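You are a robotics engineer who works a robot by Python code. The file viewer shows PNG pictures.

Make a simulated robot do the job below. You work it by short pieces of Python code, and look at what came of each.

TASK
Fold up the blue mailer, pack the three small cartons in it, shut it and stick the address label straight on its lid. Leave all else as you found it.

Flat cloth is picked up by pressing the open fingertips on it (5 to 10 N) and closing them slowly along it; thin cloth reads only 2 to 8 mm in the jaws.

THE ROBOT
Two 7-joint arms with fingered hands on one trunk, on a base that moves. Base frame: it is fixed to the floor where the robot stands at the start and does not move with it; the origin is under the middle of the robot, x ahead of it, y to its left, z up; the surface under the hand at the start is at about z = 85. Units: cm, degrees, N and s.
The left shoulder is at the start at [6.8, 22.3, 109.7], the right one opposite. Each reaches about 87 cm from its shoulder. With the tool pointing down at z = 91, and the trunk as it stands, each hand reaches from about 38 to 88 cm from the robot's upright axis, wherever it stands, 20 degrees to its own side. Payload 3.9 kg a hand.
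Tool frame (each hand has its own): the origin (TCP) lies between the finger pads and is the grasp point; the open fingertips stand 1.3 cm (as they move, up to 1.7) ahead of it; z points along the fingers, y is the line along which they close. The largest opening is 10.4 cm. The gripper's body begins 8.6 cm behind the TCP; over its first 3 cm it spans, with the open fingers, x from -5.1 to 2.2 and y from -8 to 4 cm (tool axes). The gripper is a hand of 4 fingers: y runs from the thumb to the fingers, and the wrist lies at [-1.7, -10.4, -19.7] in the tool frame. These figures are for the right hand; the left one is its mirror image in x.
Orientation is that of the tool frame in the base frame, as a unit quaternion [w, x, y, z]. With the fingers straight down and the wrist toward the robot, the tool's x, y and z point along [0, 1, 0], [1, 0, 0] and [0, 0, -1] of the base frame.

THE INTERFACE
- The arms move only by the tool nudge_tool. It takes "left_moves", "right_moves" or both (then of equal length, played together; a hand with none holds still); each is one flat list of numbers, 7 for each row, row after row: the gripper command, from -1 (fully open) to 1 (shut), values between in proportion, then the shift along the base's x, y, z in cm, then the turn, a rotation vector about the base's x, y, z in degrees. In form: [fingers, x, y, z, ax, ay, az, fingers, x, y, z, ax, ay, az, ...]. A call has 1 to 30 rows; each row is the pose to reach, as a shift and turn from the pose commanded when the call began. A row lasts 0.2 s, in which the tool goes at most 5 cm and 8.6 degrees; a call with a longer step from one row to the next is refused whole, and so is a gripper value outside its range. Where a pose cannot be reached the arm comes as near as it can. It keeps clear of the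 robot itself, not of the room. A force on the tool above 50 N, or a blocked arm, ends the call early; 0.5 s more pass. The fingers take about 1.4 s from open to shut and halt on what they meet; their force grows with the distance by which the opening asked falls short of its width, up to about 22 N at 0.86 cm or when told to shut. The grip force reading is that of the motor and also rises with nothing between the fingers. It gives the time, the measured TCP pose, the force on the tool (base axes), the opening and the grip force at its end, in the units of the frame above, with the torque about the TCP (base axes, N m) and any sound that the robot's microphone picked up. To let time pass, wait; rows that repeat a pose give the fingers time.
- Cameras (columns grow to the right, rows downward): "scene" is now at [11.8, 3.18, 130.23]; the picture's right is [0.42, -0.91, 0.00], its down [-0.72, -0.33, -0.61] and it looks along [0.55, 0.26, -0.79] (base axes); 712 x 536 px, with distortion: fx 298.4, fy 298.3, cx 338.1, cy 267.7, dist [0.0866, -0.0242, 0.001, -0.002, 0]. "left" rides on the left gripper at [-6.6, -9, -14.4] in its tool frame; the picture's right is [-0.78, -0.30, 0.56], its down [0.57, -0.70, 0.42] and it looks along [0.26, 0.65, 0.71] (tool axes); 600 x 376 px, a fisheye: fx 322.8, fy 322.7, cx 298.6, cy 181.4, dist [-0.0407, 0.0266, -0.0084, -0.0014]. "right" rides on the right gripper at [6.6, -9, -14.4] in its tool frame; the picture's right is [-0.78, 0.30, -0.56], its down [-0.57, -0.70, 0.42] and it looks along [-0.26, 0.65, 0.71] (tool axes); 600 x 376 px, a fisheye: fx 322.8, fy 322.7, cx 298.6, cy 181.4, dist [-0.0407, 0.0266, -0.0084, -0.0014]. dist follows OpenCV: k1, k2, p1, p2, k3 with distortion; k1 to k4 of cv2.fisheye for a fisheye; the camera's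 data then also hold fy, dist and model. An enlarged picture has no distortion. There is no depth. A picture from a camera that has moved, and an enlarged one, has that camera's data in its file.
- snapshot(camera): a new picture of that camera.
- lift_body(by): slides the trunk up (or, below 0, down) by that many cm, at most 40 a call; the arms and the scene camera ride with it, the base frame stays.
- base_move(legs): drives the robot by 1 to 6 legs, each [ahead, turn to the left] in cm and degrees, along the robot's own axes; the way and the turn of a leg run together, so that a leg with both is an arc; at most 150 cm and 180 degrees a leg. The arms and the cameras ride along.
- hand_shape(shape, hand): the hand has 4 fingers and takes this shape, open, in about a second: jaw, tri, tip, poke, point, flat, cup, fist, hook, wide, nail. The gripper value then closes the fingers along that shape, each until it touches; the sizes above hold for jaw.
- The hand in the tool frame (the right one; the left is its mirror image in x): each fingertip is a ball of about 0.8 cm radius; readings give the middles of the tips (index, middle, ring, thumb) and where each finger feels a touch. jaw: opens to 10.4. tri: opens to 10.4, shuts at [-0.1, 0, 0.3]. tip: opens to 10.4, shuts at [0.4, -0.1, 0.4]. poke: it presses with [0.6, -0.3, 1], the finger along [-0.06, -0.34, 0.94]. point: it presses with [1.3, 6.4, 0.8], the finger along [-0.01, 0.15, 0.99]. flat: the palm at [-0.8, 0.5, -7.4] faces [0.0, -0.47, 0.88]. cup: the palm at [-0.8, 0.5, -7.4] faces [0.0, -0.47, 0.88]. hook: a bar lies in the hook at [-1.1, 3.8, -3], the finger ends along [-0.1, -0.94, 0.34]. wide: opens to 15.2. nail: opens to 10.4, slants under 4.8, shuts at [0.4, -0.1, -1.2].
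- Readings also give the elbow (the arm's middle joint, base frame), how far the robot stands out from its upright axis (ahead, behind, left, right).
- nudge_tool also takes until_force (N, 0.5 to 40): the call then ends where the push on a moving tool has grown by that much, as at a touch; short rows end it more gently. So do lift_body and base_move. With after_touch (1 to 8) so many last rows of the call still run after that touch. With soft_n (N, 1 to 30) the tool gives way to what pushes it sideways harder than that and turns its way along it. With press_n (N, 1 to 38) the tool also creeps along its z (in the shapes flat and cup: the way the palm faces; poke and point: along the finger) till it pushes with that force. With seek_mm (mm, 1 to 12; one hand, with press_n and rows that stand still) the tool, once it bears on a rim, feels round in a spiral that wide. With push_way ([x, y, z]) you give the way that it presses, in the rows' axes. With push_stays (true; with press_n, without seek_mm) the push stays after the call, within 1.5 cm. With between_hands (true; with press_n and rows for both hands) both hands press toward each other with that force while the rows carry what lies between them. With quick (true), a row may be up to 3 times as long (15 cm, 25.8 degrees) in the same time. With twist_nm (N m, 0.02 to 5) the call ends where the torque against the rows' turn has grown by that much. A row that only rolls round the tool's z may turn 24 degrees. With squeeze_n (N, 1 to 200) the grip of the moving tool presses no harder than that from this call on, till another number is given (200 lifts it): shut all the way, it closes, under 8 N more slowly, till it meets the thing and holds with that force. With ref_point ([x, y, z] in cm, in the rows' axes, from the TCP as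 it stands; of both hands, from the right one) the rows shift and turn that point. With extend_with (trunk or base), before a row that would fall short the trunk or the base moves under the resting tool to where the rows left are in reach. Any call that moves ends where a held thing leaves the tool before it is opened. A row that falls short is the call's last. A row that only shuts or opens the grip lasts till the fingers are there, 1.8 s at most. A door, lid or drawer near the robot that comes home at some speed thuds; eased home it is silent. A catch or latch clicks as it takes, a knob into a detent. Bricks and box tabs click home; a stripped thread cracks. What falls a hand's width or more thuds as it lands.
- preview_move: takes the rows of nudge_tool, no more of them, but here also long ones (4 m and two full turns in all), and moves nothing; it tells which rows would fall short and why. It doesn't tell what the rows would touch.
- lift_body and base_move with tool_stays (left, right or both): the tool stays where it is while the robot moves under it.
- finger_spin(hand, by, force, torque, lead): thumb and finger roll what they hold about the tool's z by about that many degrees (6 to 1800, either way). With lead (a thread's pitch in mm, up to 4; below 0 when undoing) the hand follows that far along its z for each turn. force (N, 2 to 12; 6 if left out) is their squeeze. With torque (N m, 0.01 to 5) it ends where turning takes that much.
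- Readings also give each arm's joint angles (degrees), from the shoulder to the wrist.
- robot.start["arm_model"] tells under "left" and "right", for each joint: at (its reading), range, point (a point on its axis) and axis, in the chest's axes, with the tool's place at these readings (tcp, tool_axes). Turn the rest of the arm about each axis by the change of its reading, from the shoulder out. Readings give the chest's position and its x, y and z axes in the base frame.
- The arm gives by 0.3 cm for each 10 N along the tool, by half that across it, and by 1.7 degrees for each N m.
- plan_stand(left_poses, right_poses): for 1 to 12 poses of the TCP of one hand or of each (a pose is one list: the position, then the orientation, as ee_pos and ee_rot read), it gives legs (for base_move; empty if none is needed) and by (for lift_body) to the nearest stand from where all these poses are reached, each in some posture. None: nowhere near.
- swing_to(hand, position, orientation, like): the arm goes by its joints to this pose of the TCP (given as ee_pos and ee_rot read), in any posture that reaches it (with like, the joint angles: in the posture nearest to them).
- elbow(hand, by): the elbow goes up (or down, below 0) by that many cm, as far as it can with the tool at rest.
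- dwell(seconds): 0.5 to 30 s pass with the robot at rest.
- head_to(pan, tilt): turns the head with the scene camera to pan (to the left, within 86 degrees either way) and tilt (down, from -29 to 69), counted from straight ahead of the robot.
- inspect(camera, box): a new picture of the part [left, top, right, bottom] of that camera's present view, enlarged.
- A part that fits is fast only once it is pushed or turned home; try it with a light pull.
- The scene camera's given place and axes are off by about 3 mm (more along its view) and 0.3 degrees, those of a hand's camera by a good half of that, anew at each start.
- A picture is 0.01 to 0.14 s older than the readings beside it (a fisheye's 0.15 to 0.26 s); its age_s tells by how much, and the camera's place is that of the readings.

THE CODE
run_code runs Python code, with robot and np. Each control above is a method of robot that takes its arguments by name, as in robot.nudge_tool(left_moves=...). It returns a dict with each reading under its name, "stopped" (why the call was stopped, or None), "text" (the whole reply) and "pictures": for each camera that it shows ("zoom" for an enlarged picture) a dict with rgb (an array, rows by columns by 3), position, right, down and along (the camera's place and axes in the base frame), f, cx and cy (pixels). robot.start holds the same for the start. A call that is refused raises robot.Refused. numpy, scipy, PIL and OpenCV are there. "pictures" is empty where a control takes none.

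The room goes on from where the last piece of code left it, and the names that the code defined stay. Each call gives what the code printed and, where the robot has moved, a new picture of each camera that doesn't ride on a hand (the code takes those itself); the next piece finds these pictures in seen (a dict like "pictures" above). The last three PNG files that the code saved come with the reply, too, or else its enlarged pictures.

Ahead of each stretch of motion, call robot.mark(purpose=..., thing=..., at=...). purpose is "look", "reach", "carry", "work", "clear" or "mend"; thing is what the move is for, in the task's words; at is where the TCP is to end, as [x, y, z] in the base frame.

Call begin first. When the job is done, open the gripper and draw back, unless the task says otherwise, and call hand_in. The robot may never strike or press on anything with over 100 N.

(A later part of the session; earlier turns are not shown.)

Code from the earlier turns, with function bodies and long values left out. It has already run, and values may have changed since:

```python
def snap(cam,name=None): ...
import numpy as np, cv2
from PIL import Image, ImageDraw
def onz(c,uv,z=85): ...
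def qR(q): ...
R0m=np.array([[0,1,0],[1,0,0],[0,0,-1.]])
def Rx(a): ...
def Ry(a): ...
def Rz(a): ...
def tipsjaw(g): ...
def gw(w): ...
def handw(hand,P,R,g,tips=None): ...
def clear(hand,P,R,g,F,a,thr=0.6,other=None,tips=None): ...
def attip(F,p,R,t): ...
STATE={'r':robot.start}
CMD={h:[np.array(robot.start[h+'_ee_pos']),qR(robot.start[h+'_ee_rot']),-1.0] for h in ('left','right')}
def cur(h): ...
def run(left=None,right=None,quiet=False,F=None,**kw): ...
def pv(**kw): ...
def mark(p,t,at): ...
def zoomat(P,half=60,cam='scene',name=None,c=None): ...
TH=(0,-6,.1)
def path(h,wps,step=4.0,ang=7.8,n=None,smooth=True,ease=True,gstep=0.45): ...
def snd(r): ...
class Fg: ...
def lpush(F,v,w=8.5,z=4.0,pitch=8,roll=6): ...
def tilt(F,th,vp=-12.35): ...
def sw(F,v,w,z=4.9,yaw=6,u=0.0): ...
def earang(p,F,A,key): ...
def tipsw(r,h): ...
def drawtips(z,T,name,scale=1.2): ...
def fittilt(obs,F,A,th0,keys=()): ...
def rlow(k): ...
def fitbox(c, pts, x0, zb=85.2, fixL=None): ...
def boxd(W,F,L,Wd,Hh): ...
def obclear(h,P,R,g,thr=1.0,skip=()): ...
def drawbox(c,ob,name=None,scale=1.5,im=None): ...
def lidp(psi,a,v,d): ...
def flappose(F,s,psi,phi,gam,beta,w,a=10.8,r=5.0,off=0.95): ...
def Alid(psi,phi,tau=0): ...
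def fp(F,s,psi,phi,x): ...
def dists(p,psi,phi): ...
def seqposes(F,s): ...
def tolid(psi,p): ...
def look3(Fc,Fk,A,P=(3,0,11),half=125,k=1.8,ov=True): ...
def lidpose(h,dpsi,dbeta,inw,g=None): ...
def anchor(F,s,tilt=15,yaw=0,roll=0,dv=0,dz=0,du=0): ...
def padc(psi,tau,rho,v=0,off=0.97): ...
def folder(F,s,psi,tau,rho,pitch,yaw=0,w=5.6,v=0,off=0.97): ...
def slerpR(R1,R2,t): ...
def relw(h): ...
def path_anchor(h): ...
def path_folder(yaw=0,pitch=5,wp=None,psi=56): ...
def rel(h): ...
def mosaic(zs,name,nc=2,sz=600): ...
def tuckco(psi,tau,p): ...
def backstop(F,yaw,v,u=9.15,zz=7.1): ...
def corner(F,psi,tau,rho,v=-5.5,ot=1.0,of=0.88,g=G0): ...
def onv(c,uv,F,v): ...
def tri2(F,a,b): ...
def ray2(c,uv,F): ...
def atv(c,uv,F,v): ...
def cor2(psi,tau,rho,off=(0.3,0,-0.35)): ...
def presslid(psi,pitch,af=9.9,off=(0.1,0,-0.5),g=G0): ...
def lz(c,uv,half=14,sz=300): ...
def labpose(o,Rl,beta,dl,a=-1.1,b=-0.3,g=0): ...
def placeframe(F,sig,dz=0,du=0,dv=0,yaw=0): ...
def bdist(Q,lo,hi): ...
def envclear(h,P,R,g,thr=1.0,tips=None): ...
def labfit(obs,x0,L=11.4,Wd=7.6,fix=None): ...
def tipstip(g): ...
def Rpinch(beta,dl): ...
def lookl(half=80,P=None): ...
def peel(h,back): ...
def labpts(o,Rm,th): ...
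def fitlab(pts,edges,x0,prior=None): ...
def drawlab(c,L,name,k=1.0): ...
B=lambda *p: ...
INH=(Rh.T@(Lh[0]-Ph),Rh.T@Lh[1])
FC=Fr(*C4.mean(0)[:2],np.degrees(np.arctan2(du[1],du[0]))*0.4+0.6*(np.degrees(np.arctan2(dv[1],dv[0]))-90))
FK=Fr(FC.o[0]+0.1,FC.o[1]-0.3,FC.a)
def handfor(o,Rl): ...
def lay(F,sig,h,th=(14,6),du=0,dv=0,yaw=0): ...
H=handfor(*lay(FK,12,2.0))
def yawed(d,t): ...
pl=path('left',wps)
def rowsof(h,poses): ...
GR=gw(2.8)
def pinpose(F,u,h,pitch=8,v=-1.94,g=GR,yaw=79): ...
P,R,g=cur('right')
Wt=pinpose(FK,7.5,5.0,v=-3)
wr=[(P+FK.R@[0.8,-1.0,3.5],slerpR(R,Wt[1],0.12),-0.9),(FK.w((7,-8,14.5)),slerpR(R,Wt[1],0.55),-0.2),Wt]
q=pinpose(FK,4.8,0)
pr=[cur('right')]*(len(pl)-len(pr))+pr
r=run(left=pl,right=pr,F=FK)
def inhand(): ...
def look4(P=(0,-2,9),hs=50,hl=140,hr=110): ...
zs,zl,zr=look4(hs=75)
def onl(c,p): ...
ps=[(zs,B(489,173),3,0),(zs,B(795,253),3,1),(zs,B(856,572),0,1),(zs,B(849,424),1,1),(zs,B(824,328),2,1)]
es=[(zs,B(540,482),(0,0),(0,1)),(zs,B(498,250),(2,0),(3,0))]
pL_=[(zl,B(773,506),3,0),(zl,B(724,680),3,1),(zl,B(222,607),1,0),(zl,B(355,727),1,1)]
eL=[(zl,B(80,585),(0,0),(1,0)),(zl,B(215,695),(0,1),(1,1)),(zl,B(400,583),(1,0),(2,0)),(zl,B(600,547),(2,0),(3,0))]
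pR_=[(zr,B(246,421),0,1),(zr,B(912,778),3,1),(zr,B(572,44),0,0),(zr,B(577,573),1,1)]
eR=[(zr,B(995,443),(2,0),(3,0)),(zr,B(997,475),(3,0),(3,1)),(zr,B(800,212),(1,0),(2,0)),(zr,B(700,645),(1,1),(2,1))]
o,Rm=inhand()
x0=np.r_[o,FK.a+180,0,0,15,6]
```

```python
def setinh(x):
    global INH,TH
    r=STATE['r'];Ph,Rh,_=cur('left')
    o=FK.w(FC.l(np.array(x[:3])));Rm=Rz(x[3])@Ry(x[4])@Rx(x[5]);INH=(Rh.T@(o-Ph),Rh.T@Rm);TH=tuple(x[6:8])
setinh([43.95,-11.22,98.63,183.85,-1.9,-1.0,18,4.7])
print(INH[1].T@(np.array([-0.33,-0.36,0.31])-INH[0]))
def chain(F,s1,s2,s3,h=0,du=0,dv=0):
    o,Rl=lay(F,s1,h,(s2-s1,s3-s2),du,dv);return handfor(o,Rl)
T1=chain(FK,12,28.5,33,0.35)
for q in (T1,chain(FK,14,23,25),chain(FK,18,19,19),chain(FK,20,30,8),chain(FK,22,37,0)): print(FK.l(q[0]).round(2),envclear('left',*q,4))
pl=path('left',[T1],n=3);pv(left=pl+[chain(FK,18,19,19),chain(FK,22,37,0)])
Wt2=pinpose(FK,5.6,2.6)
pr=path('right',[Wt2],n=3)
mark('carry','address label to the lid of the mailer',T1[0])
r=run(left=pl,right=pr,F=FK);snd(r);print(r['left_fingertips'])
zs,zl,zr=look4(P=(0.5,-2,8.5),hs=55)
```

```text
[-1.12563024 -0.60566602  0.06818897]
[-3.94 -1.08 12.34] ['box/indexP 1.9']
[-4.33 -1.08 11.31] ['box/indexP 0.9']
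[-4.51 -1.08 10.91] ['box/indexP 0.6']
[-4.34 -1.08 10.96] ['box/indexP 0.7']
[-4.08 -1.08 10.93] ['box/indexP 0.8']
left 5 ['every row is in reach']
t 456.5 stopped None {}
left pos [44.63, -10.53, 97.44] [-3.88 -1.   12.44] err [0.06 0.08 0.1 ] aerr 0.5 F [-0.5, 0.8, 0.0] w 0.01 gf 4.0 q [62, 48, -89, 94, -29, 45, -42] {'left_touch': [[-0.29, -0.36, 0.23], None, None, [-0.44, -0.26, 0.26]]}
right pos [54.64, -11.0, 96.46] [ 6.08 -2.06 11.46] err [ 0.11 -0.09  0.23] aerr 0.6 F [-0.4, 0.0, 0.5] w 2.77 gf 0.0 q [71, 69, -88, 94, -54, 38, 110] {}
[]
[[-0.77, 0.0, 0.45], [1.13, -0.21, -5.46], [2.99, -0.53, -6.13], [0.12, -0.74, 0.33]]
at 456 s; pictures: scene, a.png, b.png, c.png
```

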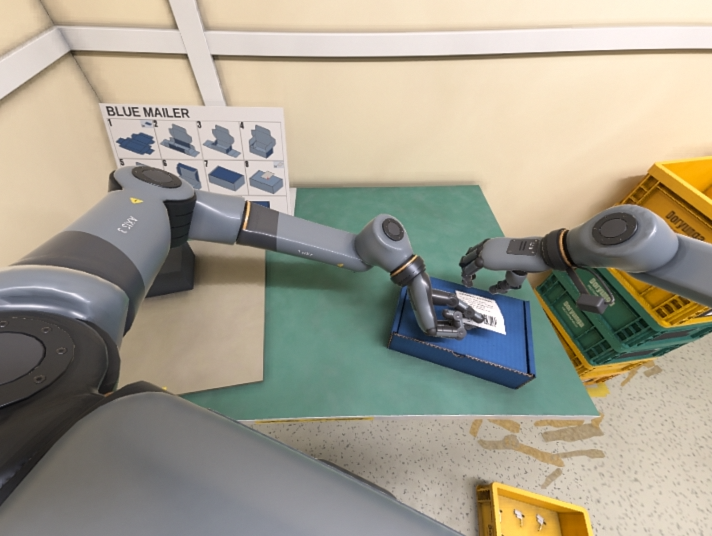

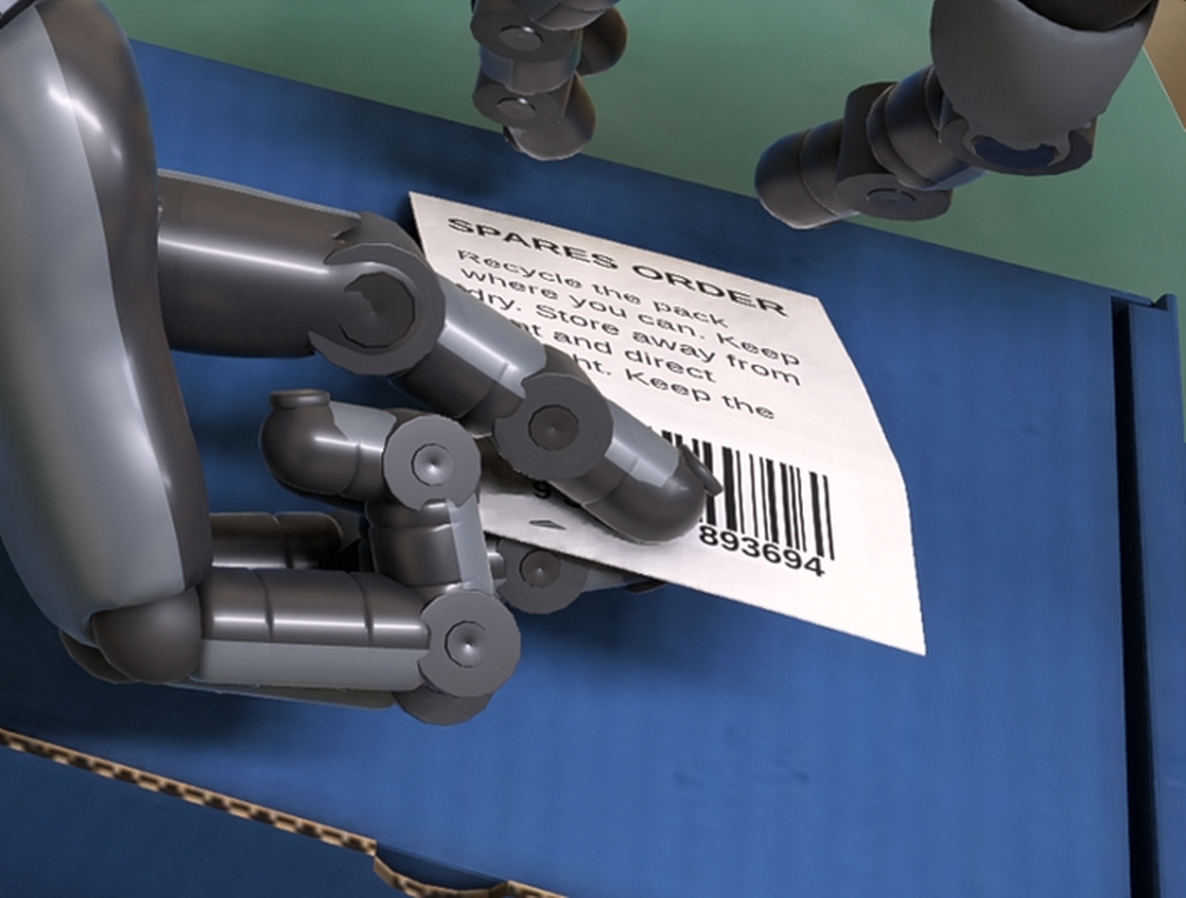

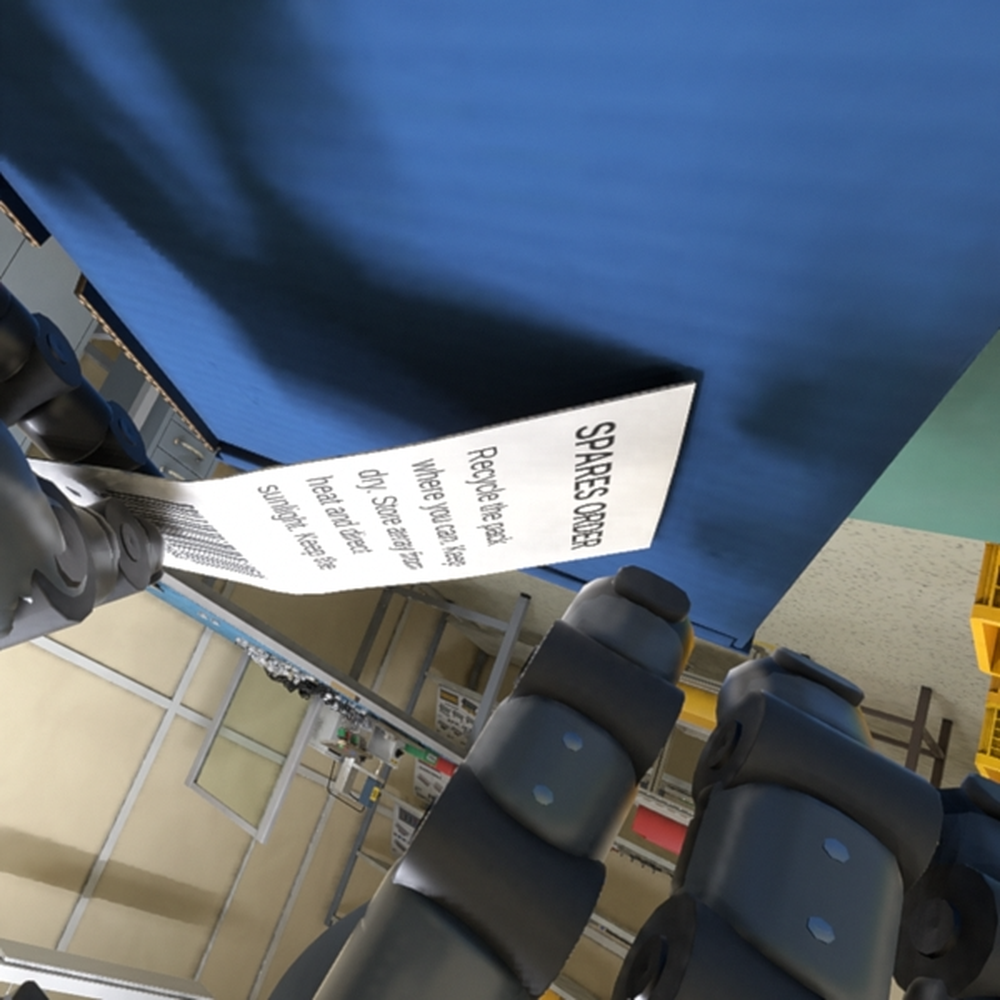

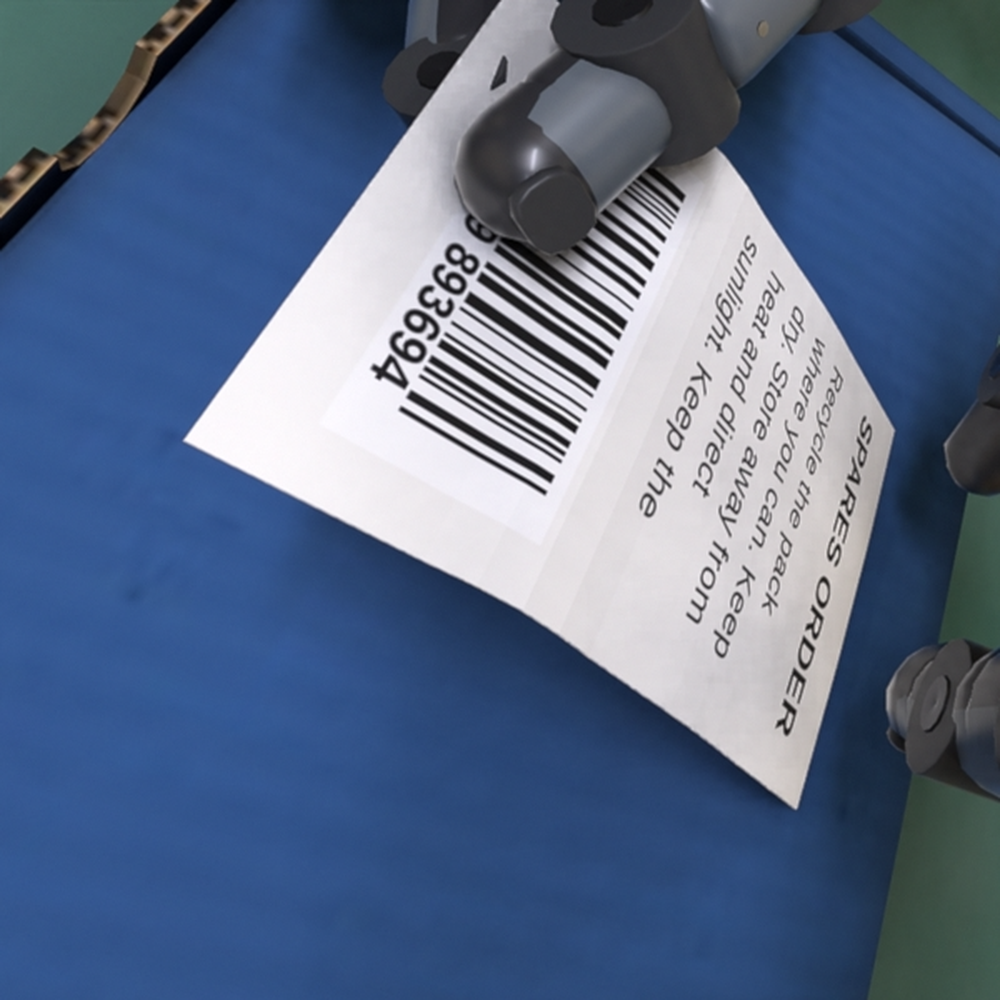

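```python
print('scene lid',[onl(zs,p)[:2].tolist() for p in[(1112,297),(1128,890),(135,42),(700,184),(376,842)]])
print('right lid',[onl(zr,p)[:2].tolist() for p in[(912,780),(864,995),(966,500),(0,252),(235,3)]])
ps=[(zs,B(410,192),3,0),(zs,B(820,298),3,1),(zs,B(926,656),0,1),(zs,B(899,467),1,1)]
es=[(zs,B(490,534),(0,0),(0,1)),(zs,B(426,260),(2,0),(3,0))]
pL_=[(zl,B(696,381),3,0),(zl,B(650,548),3,1),(zl,B(190,481),1,0),(zl,B(300,594),1,1)]
eL=[(zl,B(40,460),(0,0),(1,0)),(zl,B(170,568),(0,1),(1,1))]
pR_=[(zr,B(184,441),0,1),(zr,B(797,809),3,1),(zr,B(896,430),3,0),(zr,B(524,610),1,1)]
eR=[(zr,B(500,2),(0,0),(0,1)),(zr,B(760,208),(1,0),(2,0))]
o,Rm=inhand();x0=np.r_[o,FK.a+180,-12,0,16,5]
for nm,p,e in(('scene',ps,es),('right',pR_,eR),('left',pL_,eL),('all',ps+pL_+pR_,es+eL+eR)):
    print(nm);Lx,xx=fitlab(p,e,x0);Q=FC.l(labpts(*Lx)[[0,3]].reshape(-1,3));print(Q.round(2).tolist(),'yaw',round(xx[3]-180-FC.a,1),'far edge',np.degrees(np.arctan2(Q[3,0]-Q[2,0],Q[2,1]-Q[3,1])).round(1))
print(FK.l(tipsw(r,'right')).round(2))
```

```text
scene lid [[7.7, -11.24], [-4.71, -11.07], [7.87, 7.29], [7.9, -3.68], [-7.87, 1.04]]
right lid [[8.35, -4.8], [8.25, -8.32], [8.3, 1.14], [-7.28, -2.91], [-7.29, 2.37]]
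scene
label [ 44.18 -11.26  97.12 183.24  -8.3    0.72  23.07   2.77] [-1  1 -1 -1 -3 -3  5  3  0  0]
[[-4.29, 1.79, 12.08], [-4.29, -5.81, 12.17], [5.86, 1.72, 7.42], [5.86, -5.88, 7.51]] yaw -0.2 far edge -0.1
right
label [ 4.4270e+01 -1.1430e+01  9.7470e+01  1.8318e+02 -1.1560e+01 -4.0000e-02
  1.9100e+01  2.1600e+00] [0 0 0 0 0 0 0 0 0 0]
[[-4.2, 1.61, 12.47], [-4.23, -5.99, 12.46], [5.99, 1.57, 7.71], [5.95, -6.03, 7.71]] yaw -0.2 far edge -0.2
left
label [ 4.4180e+01 -1.1140e+01  9.7430e+01  1.8332e+02 -1.3250e+01 -1.0000e-02
  6.9300e+00  2.3950e+01] [0 0 0 0 0 0 0 0 0 0]
[[-4.28, 1.91, 12.43], [-4.29, -5.69, 12.43], [5.72, 1.9, 7.6], [5.7, -5.7, 7.6]] yaw -0.1 far edge -0.1
all
label [ 44.19 -11.35  97.25 183.56 -10.05   0.24  20.47   4.03] [ 0  0 -1 -2  2 -4  7  4  7  1  6  1  3  3  2  3 -2 -2 -5 -6 -6 -3 -1 -5
  2 -2  3  2 -4 -2]
[[-4.3, 1.7, 12.24], [-4.27, -5.9, 12.27], [5.85, 1.72, 7.49], [5.87, -5.88, 7.52]] yaw 0.1 far edge 0.2
[[ 5.63  0.27 10.93]
 [ 7.57 -0.09 11.37]
 [ 9.48 -0.55 11.84]
 [ 5.7  -4.36 11.03]]
at 456 s; pictures: none, as the robot has not moved
```

```python
K=dict(du=-0.05,dv=0.03)
pl=[chain(FK,12.5,28,32,0,**K),chain(FK,15,24,26,0,**K),chain(FK,19,20,20,0,**K),chain(FK,20,25,15,0,**K),chain(FK,21,32,7,0,**K),chain(FK,22,38,0,0,**K)]
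pr=[pinpose(FK,5.4,2.1),pinpose(FK,5.1,1.2),pinpose(FK,4.85,0.35),pinpose(FK,4.8,0.0),pinpose(FK,4.75,-0.25),pinpose(FK,4.75,-0.48)]
for q in pl: print(FK.l(q[0]).round(2),envclear('left',*q,4))
pv(left=pl,right=pr)
mark('work','stick the far end of the address label on the lid',pr[-1][0])
r=run(left=pl,right=pr,F=FK);snd(r);print(FK.l(tipsw(r,'right')).round(2))
zs,zl,zr=look4(P=(0.5,-2,8.5),hs=55)
```

```text
[-4.04 -1.05 11.93] ['box/indexP 1.5']
[-4.31 -1.05 11.48] ['box/indexP 1.1']
[-4.5  -1.05 11.08] ['box/indexP 0.8']
[-4.46 -1.05 11.13] ['box/indexP 0.9']
[-4.32 -1.05 11.06] ['box/indexP 0.9']
[-4.09 -1.05 10.98] ['box/indexP 0.8']
left 6 ['every row is in reach']
right 6 ['every row is in reach']
t 458.9 stopped None {}
left pos [44.49, -10.53, 96.11] [-4.02 -0.99 11.11] err [0.07 0.06 0.13] aerr 0.5 F [-1.2, 0.5, 0.7] w 0.01 gf 3.7 q [60, 45, -89, 88, -24, 51, -40] {'left_touch': [[-0.32, -0.17, 0.27], None, None, [-0.39, -0.45, 0.25]]}
right pos [53.81, -11.14, 93.88] [ 5.24 -2.16  8.88] err [ 0.13 -0.18  0.73] aerr 0.8 F [0.6, -1.3, 9.8] w 2.8 gf 0.0 q [68, 68, -88, 94, -54, 35, 108] {'right_touch': [[1.37, 2.21, 1.33], None, None, [0.28, -2.61, 1.3]]}
[]
[[ 4.78  0.09  8.49]
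 [ 6.73 -0.17  8.8 ]
 [ 8.64 -0.63  9.28]
 [ 4.87 -4.45  8.44]]
at 459 s; pictures: scene, a.png, b.png, c.png
```

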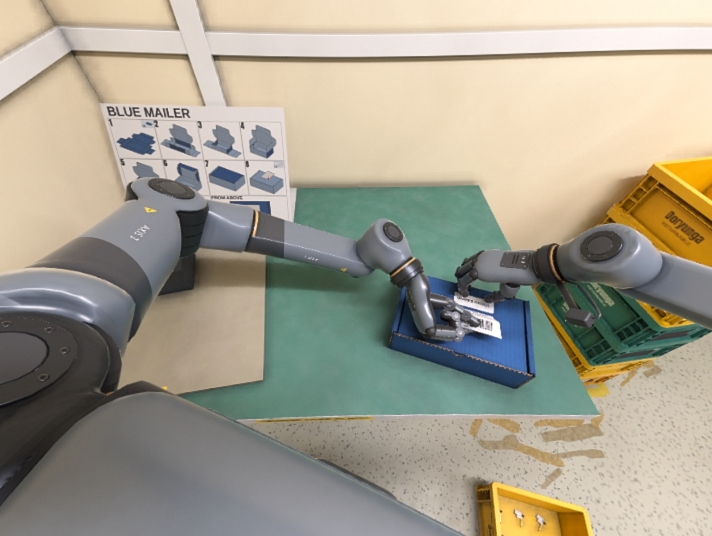

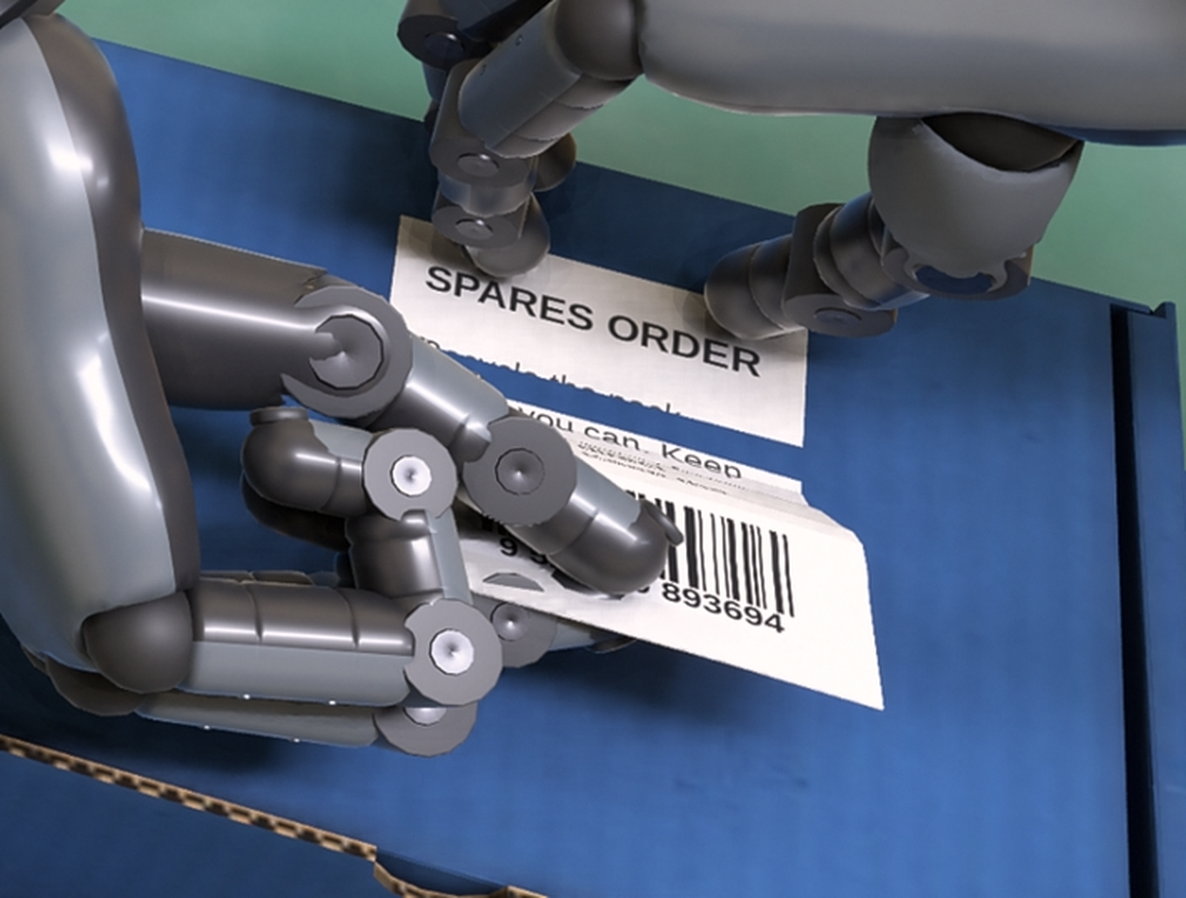

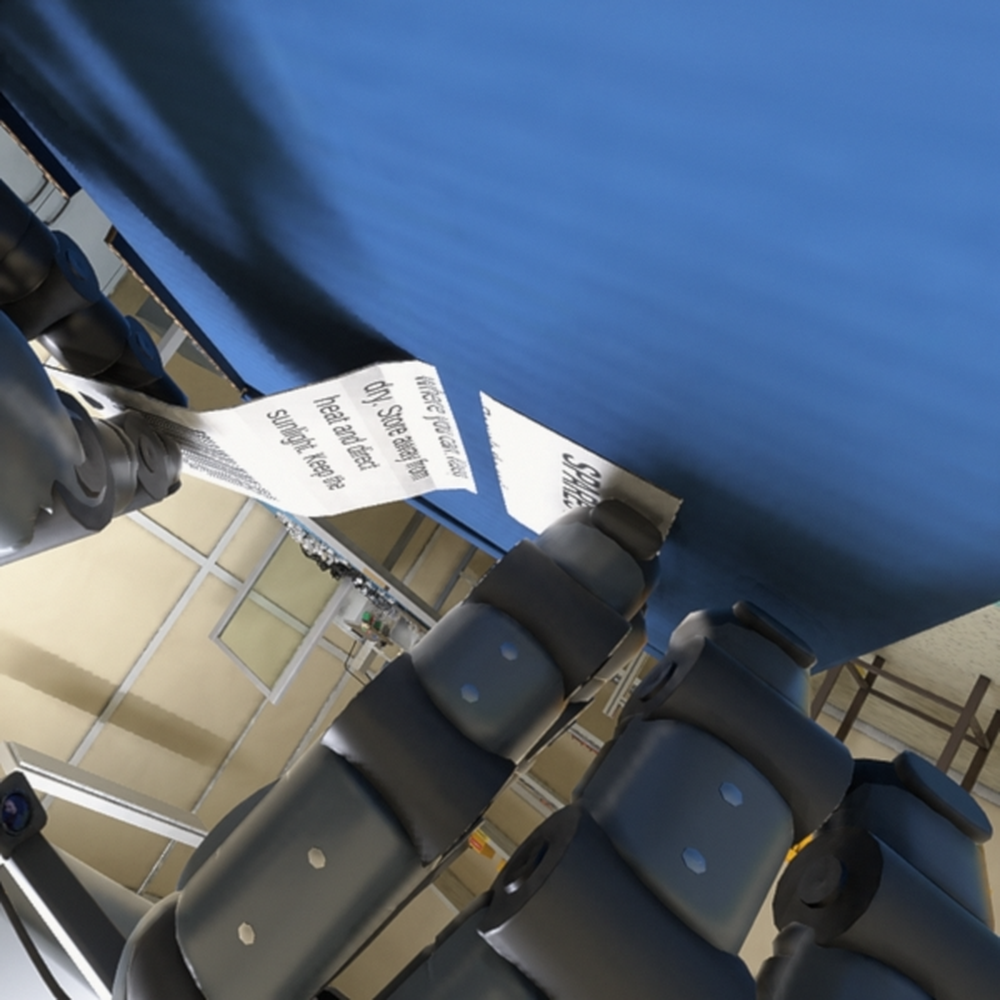

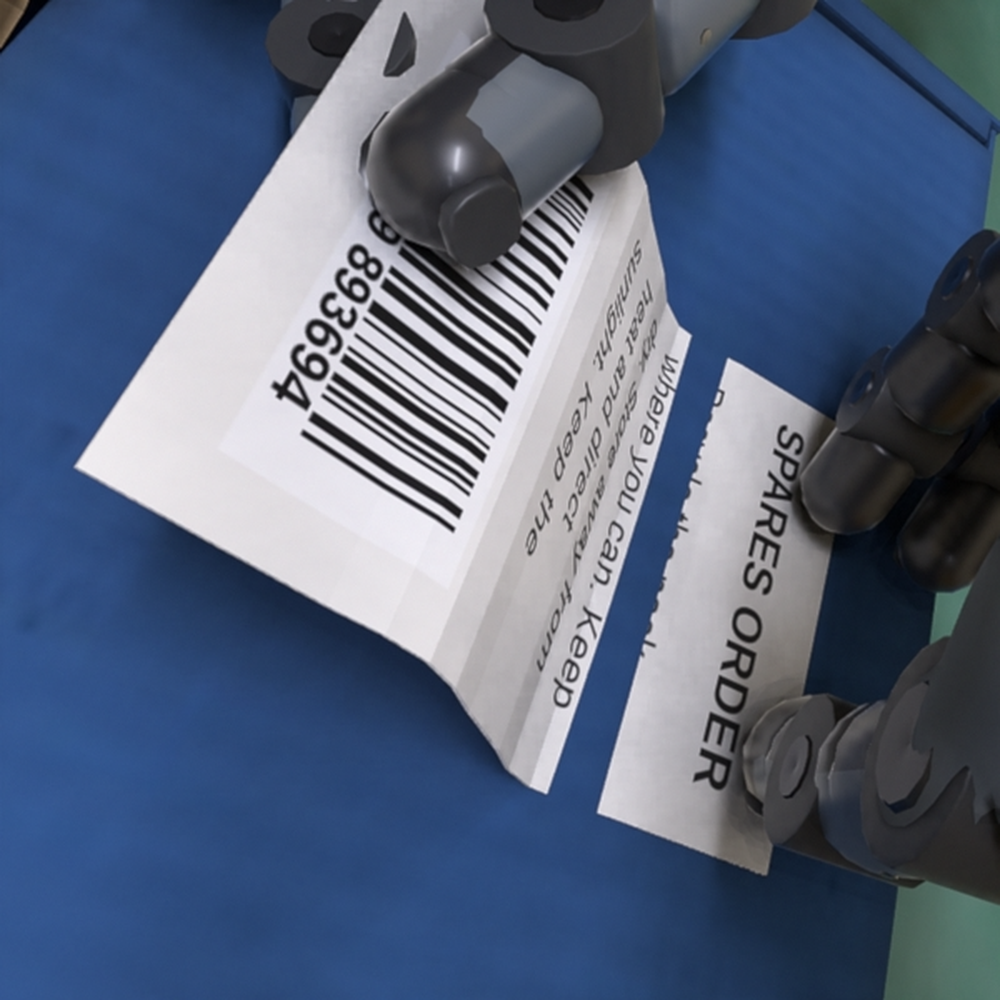

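```python
P,R,g=cur('left');U=FK.R[:,0]
gS=gw(2.4)
Rs=FK.R@Rz(180)@Rz(-90+14)@Ry(80)@R0m@Rz(-4)
def stoppose(u,zz=5.3,v=-1.5): return attip(FK,(u,v,zz),Rs,tipstip(gS)[0]*[-1,1,1]),Rs,gS
SP=stoppose(-9.05)
rel_=[(P,R,gw(1.8)),(P-1.3*U+[0,0,0.15],R,gw(2.2)),(P-3.2*U+[0,0,0.3],R,gS)]
CM=cur('left');CMD['left']=list(rel_[-1])
go=path('left',[(FK.w((-10.3,-1.2,10.3)),slerpR(R,Rs,0.35),gS),(stoppose(-10.3)[0]+[0,0,0.8],slerpR(R,Rs,0.85),gS),SP]);CMD['left']=list(CM)
for i,q in enumerate(rel_+go): print(i,FK.l(q[0]).round(1),envclear('left',*q,1.5),clear('left',*q,FK,Alid(0,90,90),-9,other=handw('right',*pinpose(FK,4.8,0)),tips=tipstip(q[2])))
print(clear('left',*SP,FK,Alid(0,90,90),-9,other=handw('right',*pinpose(FK,-5.1,0)),tips=tipstip(gS)),bdist(FK.l(handw('left',*SP,tipstip(gS))[0]),(-8.1,-12.3,0),(8,12.3,7.4)).min())
pv(left=rel_+go)
```

```text
0 [-4.1 -1.  11. ] ['box/indexP 0.4'] []
1 [-5.4 -1.  11.1] ['box/indexP 0.5'] []
2 [-7.3 -1.  11.3] ['box/indexM 1.3'] []
3 [-8.3 -1.1 11.1] [] []
4 [-9.7 -1.1 10.7] [] []
5 [-10.4  -1.2  10.2] [] []
6 [-10.7  -1.4   9.6] [] []
7 [-10.9  -1.5   8.9] [] []
8 [-11.   -1.6   8.2] [] []
9 [-10.5  -1.6   7.6] ['box/index 1.2'] []
10 [-9.8 -1.6  7.2] ['box/index 0.3'] []
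['HANDS thumbP/indexP 2.6'] 0.9500000000000011
left 11 ['every row is in reach']
at 459 s; pictures: scene
```

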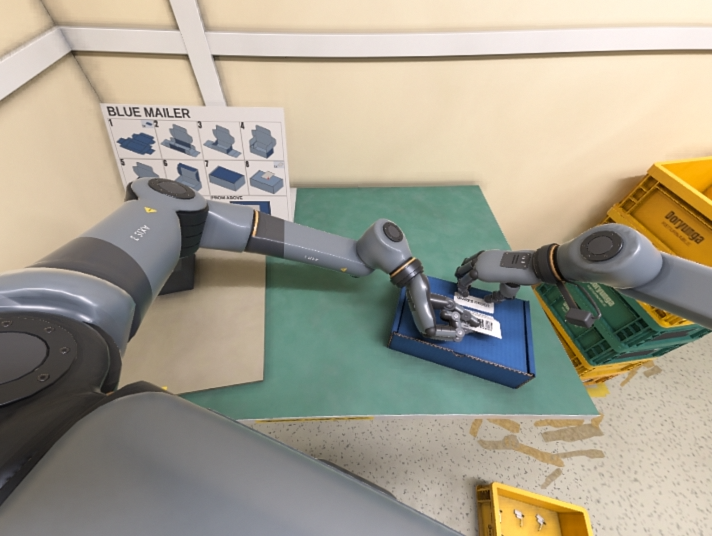

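```python
mark('clear','address label',rel_[-1][0])
r=run(left=rel_,F=FK);snd(r);print(FK.l(tipsw(r,'left')).round(2))
zs,zl,zr=look4(P=(0,-2,7.5),hs=55,hr=130)
```

```text
t 461.4 stopped None {}
left pos [41.32, -10.78, 96.35] [-7.2  -1.05 11.35] err [0.09 0.   0.07] aerr 0.4 F [-0.2, 0.4, 0.0] w 2.28 gf 0.0 q [59, 48, -89, 95, -26, 46, -38] {}
right pos [53.83, -11.14, 93.88] [ 5.26 -2.16  8.88] err [ 0.15 -0.18  0.73] aerr 0.7 F [0.6, 0.4, 11.0] w 2.81 gf 0.1 q [68, 68, -88, 94, -54, 35, 108] {'right_touch': [[1.24, 2.34, 1.26], None, None, [0.47, -2.68, 1.3]]}
[]
[[-8.52 -1.43  9.64]
 [-7.93  3.36 12.92]
 [-8.41  3.84 14.9 ]
 [-5.38 -1.36 12.3 ]]
at 461 s; pictures: scene, a.png, b.png, c.png
```

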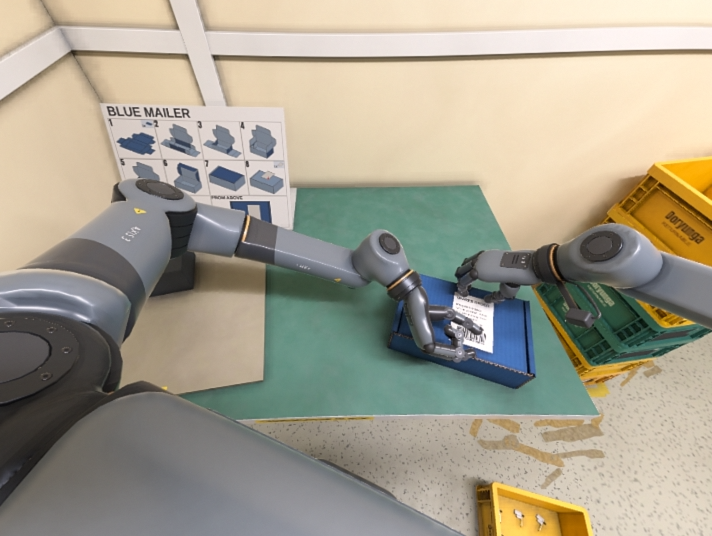

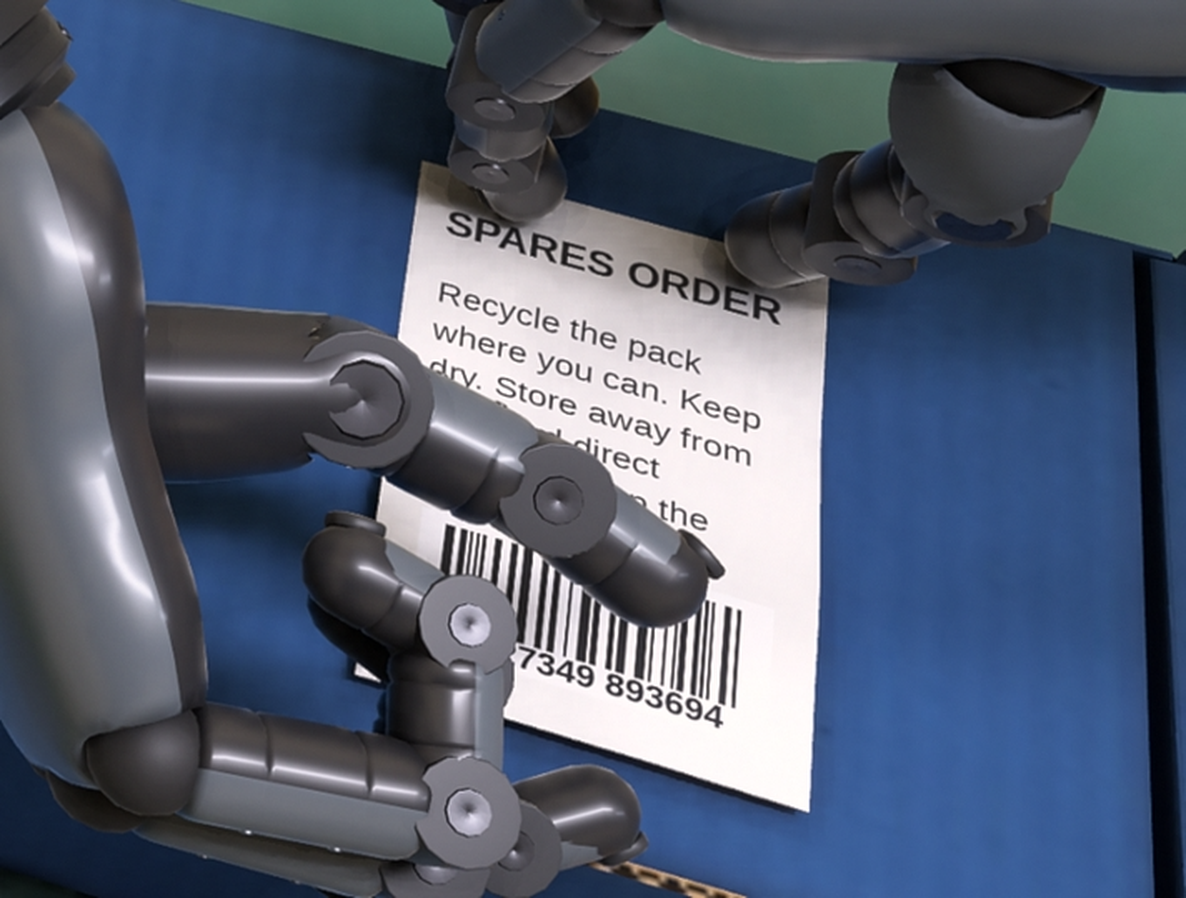

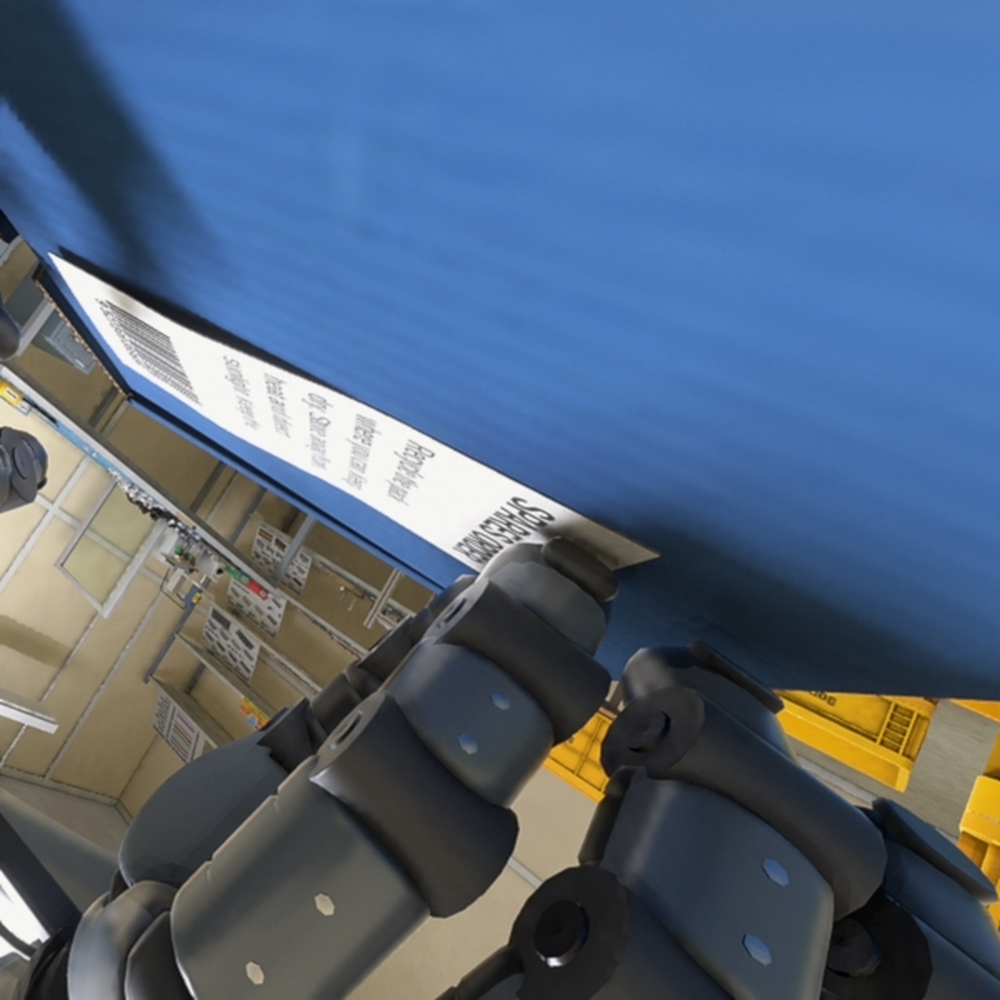

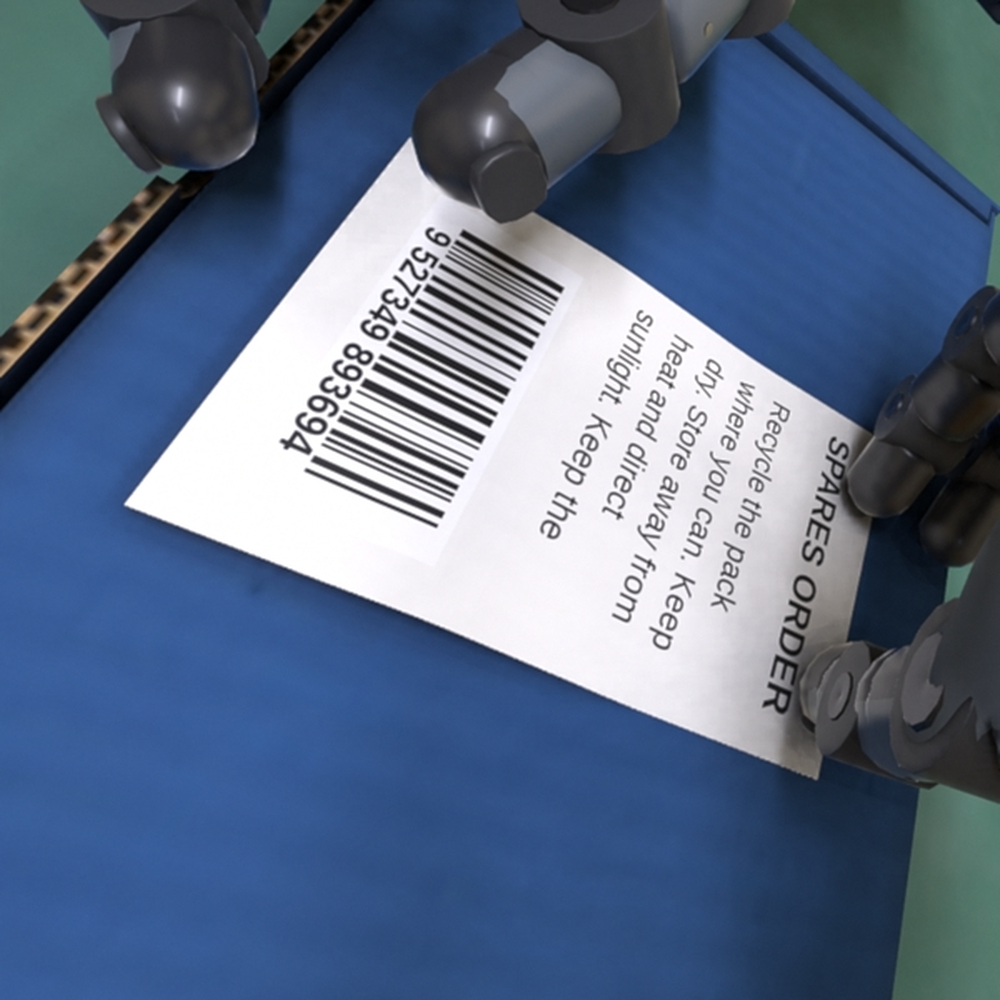

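```python
print('label',[onl(zs,p)[:2].tolist() for p in[(422,161),(828,285),(808,812),(354,677)]],'lid',[onl(zs,p)[:2].tolist() for p in[(1132,253),(1154,890),(200,7),(700,133)]])
mark('reach','front wall of the mailer, to steady it',SP[0])
r=run(left=go,F=FK);print(FK.l(tipsw(r,'left')).round(2))
mark('work','rub the address label down on the lid',pinpose(FK,-5,0)[0])
r=run(right=[pinpose(FK,u,-0.42) for u in(4.2,3.4,2.6)],F=FK);snd(r);print(FK.l(tipsw(r,'right')).round(2))
zs,zl,zr=look4(P=(0,-2,7.5),hs=55,hr=130)
```

```text
label [[5.51, 1.83], [5.08, -5.73], [-5.95, -5.59], [-5.9, 1.98]] lid [[7.67, -11.22], [-5.54, -11.12], [7.89, 6.42], [7.92, -3.28]]
t 464.1 stopped None {}
left pos [38.8, -11.48, 92.31] [-9.76 -1.6   7.31] err [0.04 0.03 0.07] aerr 0.3 F [-0.2, 0.1, 0.8] w 2.29 gf 0.0 q [110, 27, -140, 115, -50, -23, -18] {}
right pos [53.8, -11.17, 93.9] [ 5.23 -2.18  8.9 ] err [ 0.12 -0.21  0.75] aerr 0.7 F [0.2, 0.0, 10.6] w 2.7 gf 0.1 q [68, 68, -88, 94, -55, 35, 109] {'right_touch': [None, None, None, [0.4, -2.54, 1.24]]}
[[ -9.07  -1.54   5.23]
 [-11.9    2.5    8.35]
 [-13.83   2.66   9.12]
 [ -9.47  -2.24   9.27]]
t 465.2 stopped None {}
left pos [38.96, -11.35, 92.32] [-9.59 -1.48  7.32] err [0.2  0.16 0.08] aerr 0.2 F [-0.1, -0.3, -1.0] w 2.29 gf 0.0 q [110, 27, -140, 115, -50, -23, -18] {}
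right pos [51.84, -11.27, 93.78] [ 3.27 -2.17  8.78] err [ 0.31 -0.18  0.57] aerr 0.8 F [3.3, -0.1, 8.1] w 2.87 gf 0.0 q [68, 72, -89, 99, -56, 33, 110] {'right_touch': [[1.24, 2.16, 1.32], None, None, [0.45, -2.51, 1.26]]}
[]
[[ 2.84  0.11  8.29]
 [ 4.76 -0.19  8.7 ]
 [ 6.66 -0.65  9.19]
 [ 2.93 -4.27  8.41]]
at 465 s; pictures: scene, a.png, b.png, c.png
```

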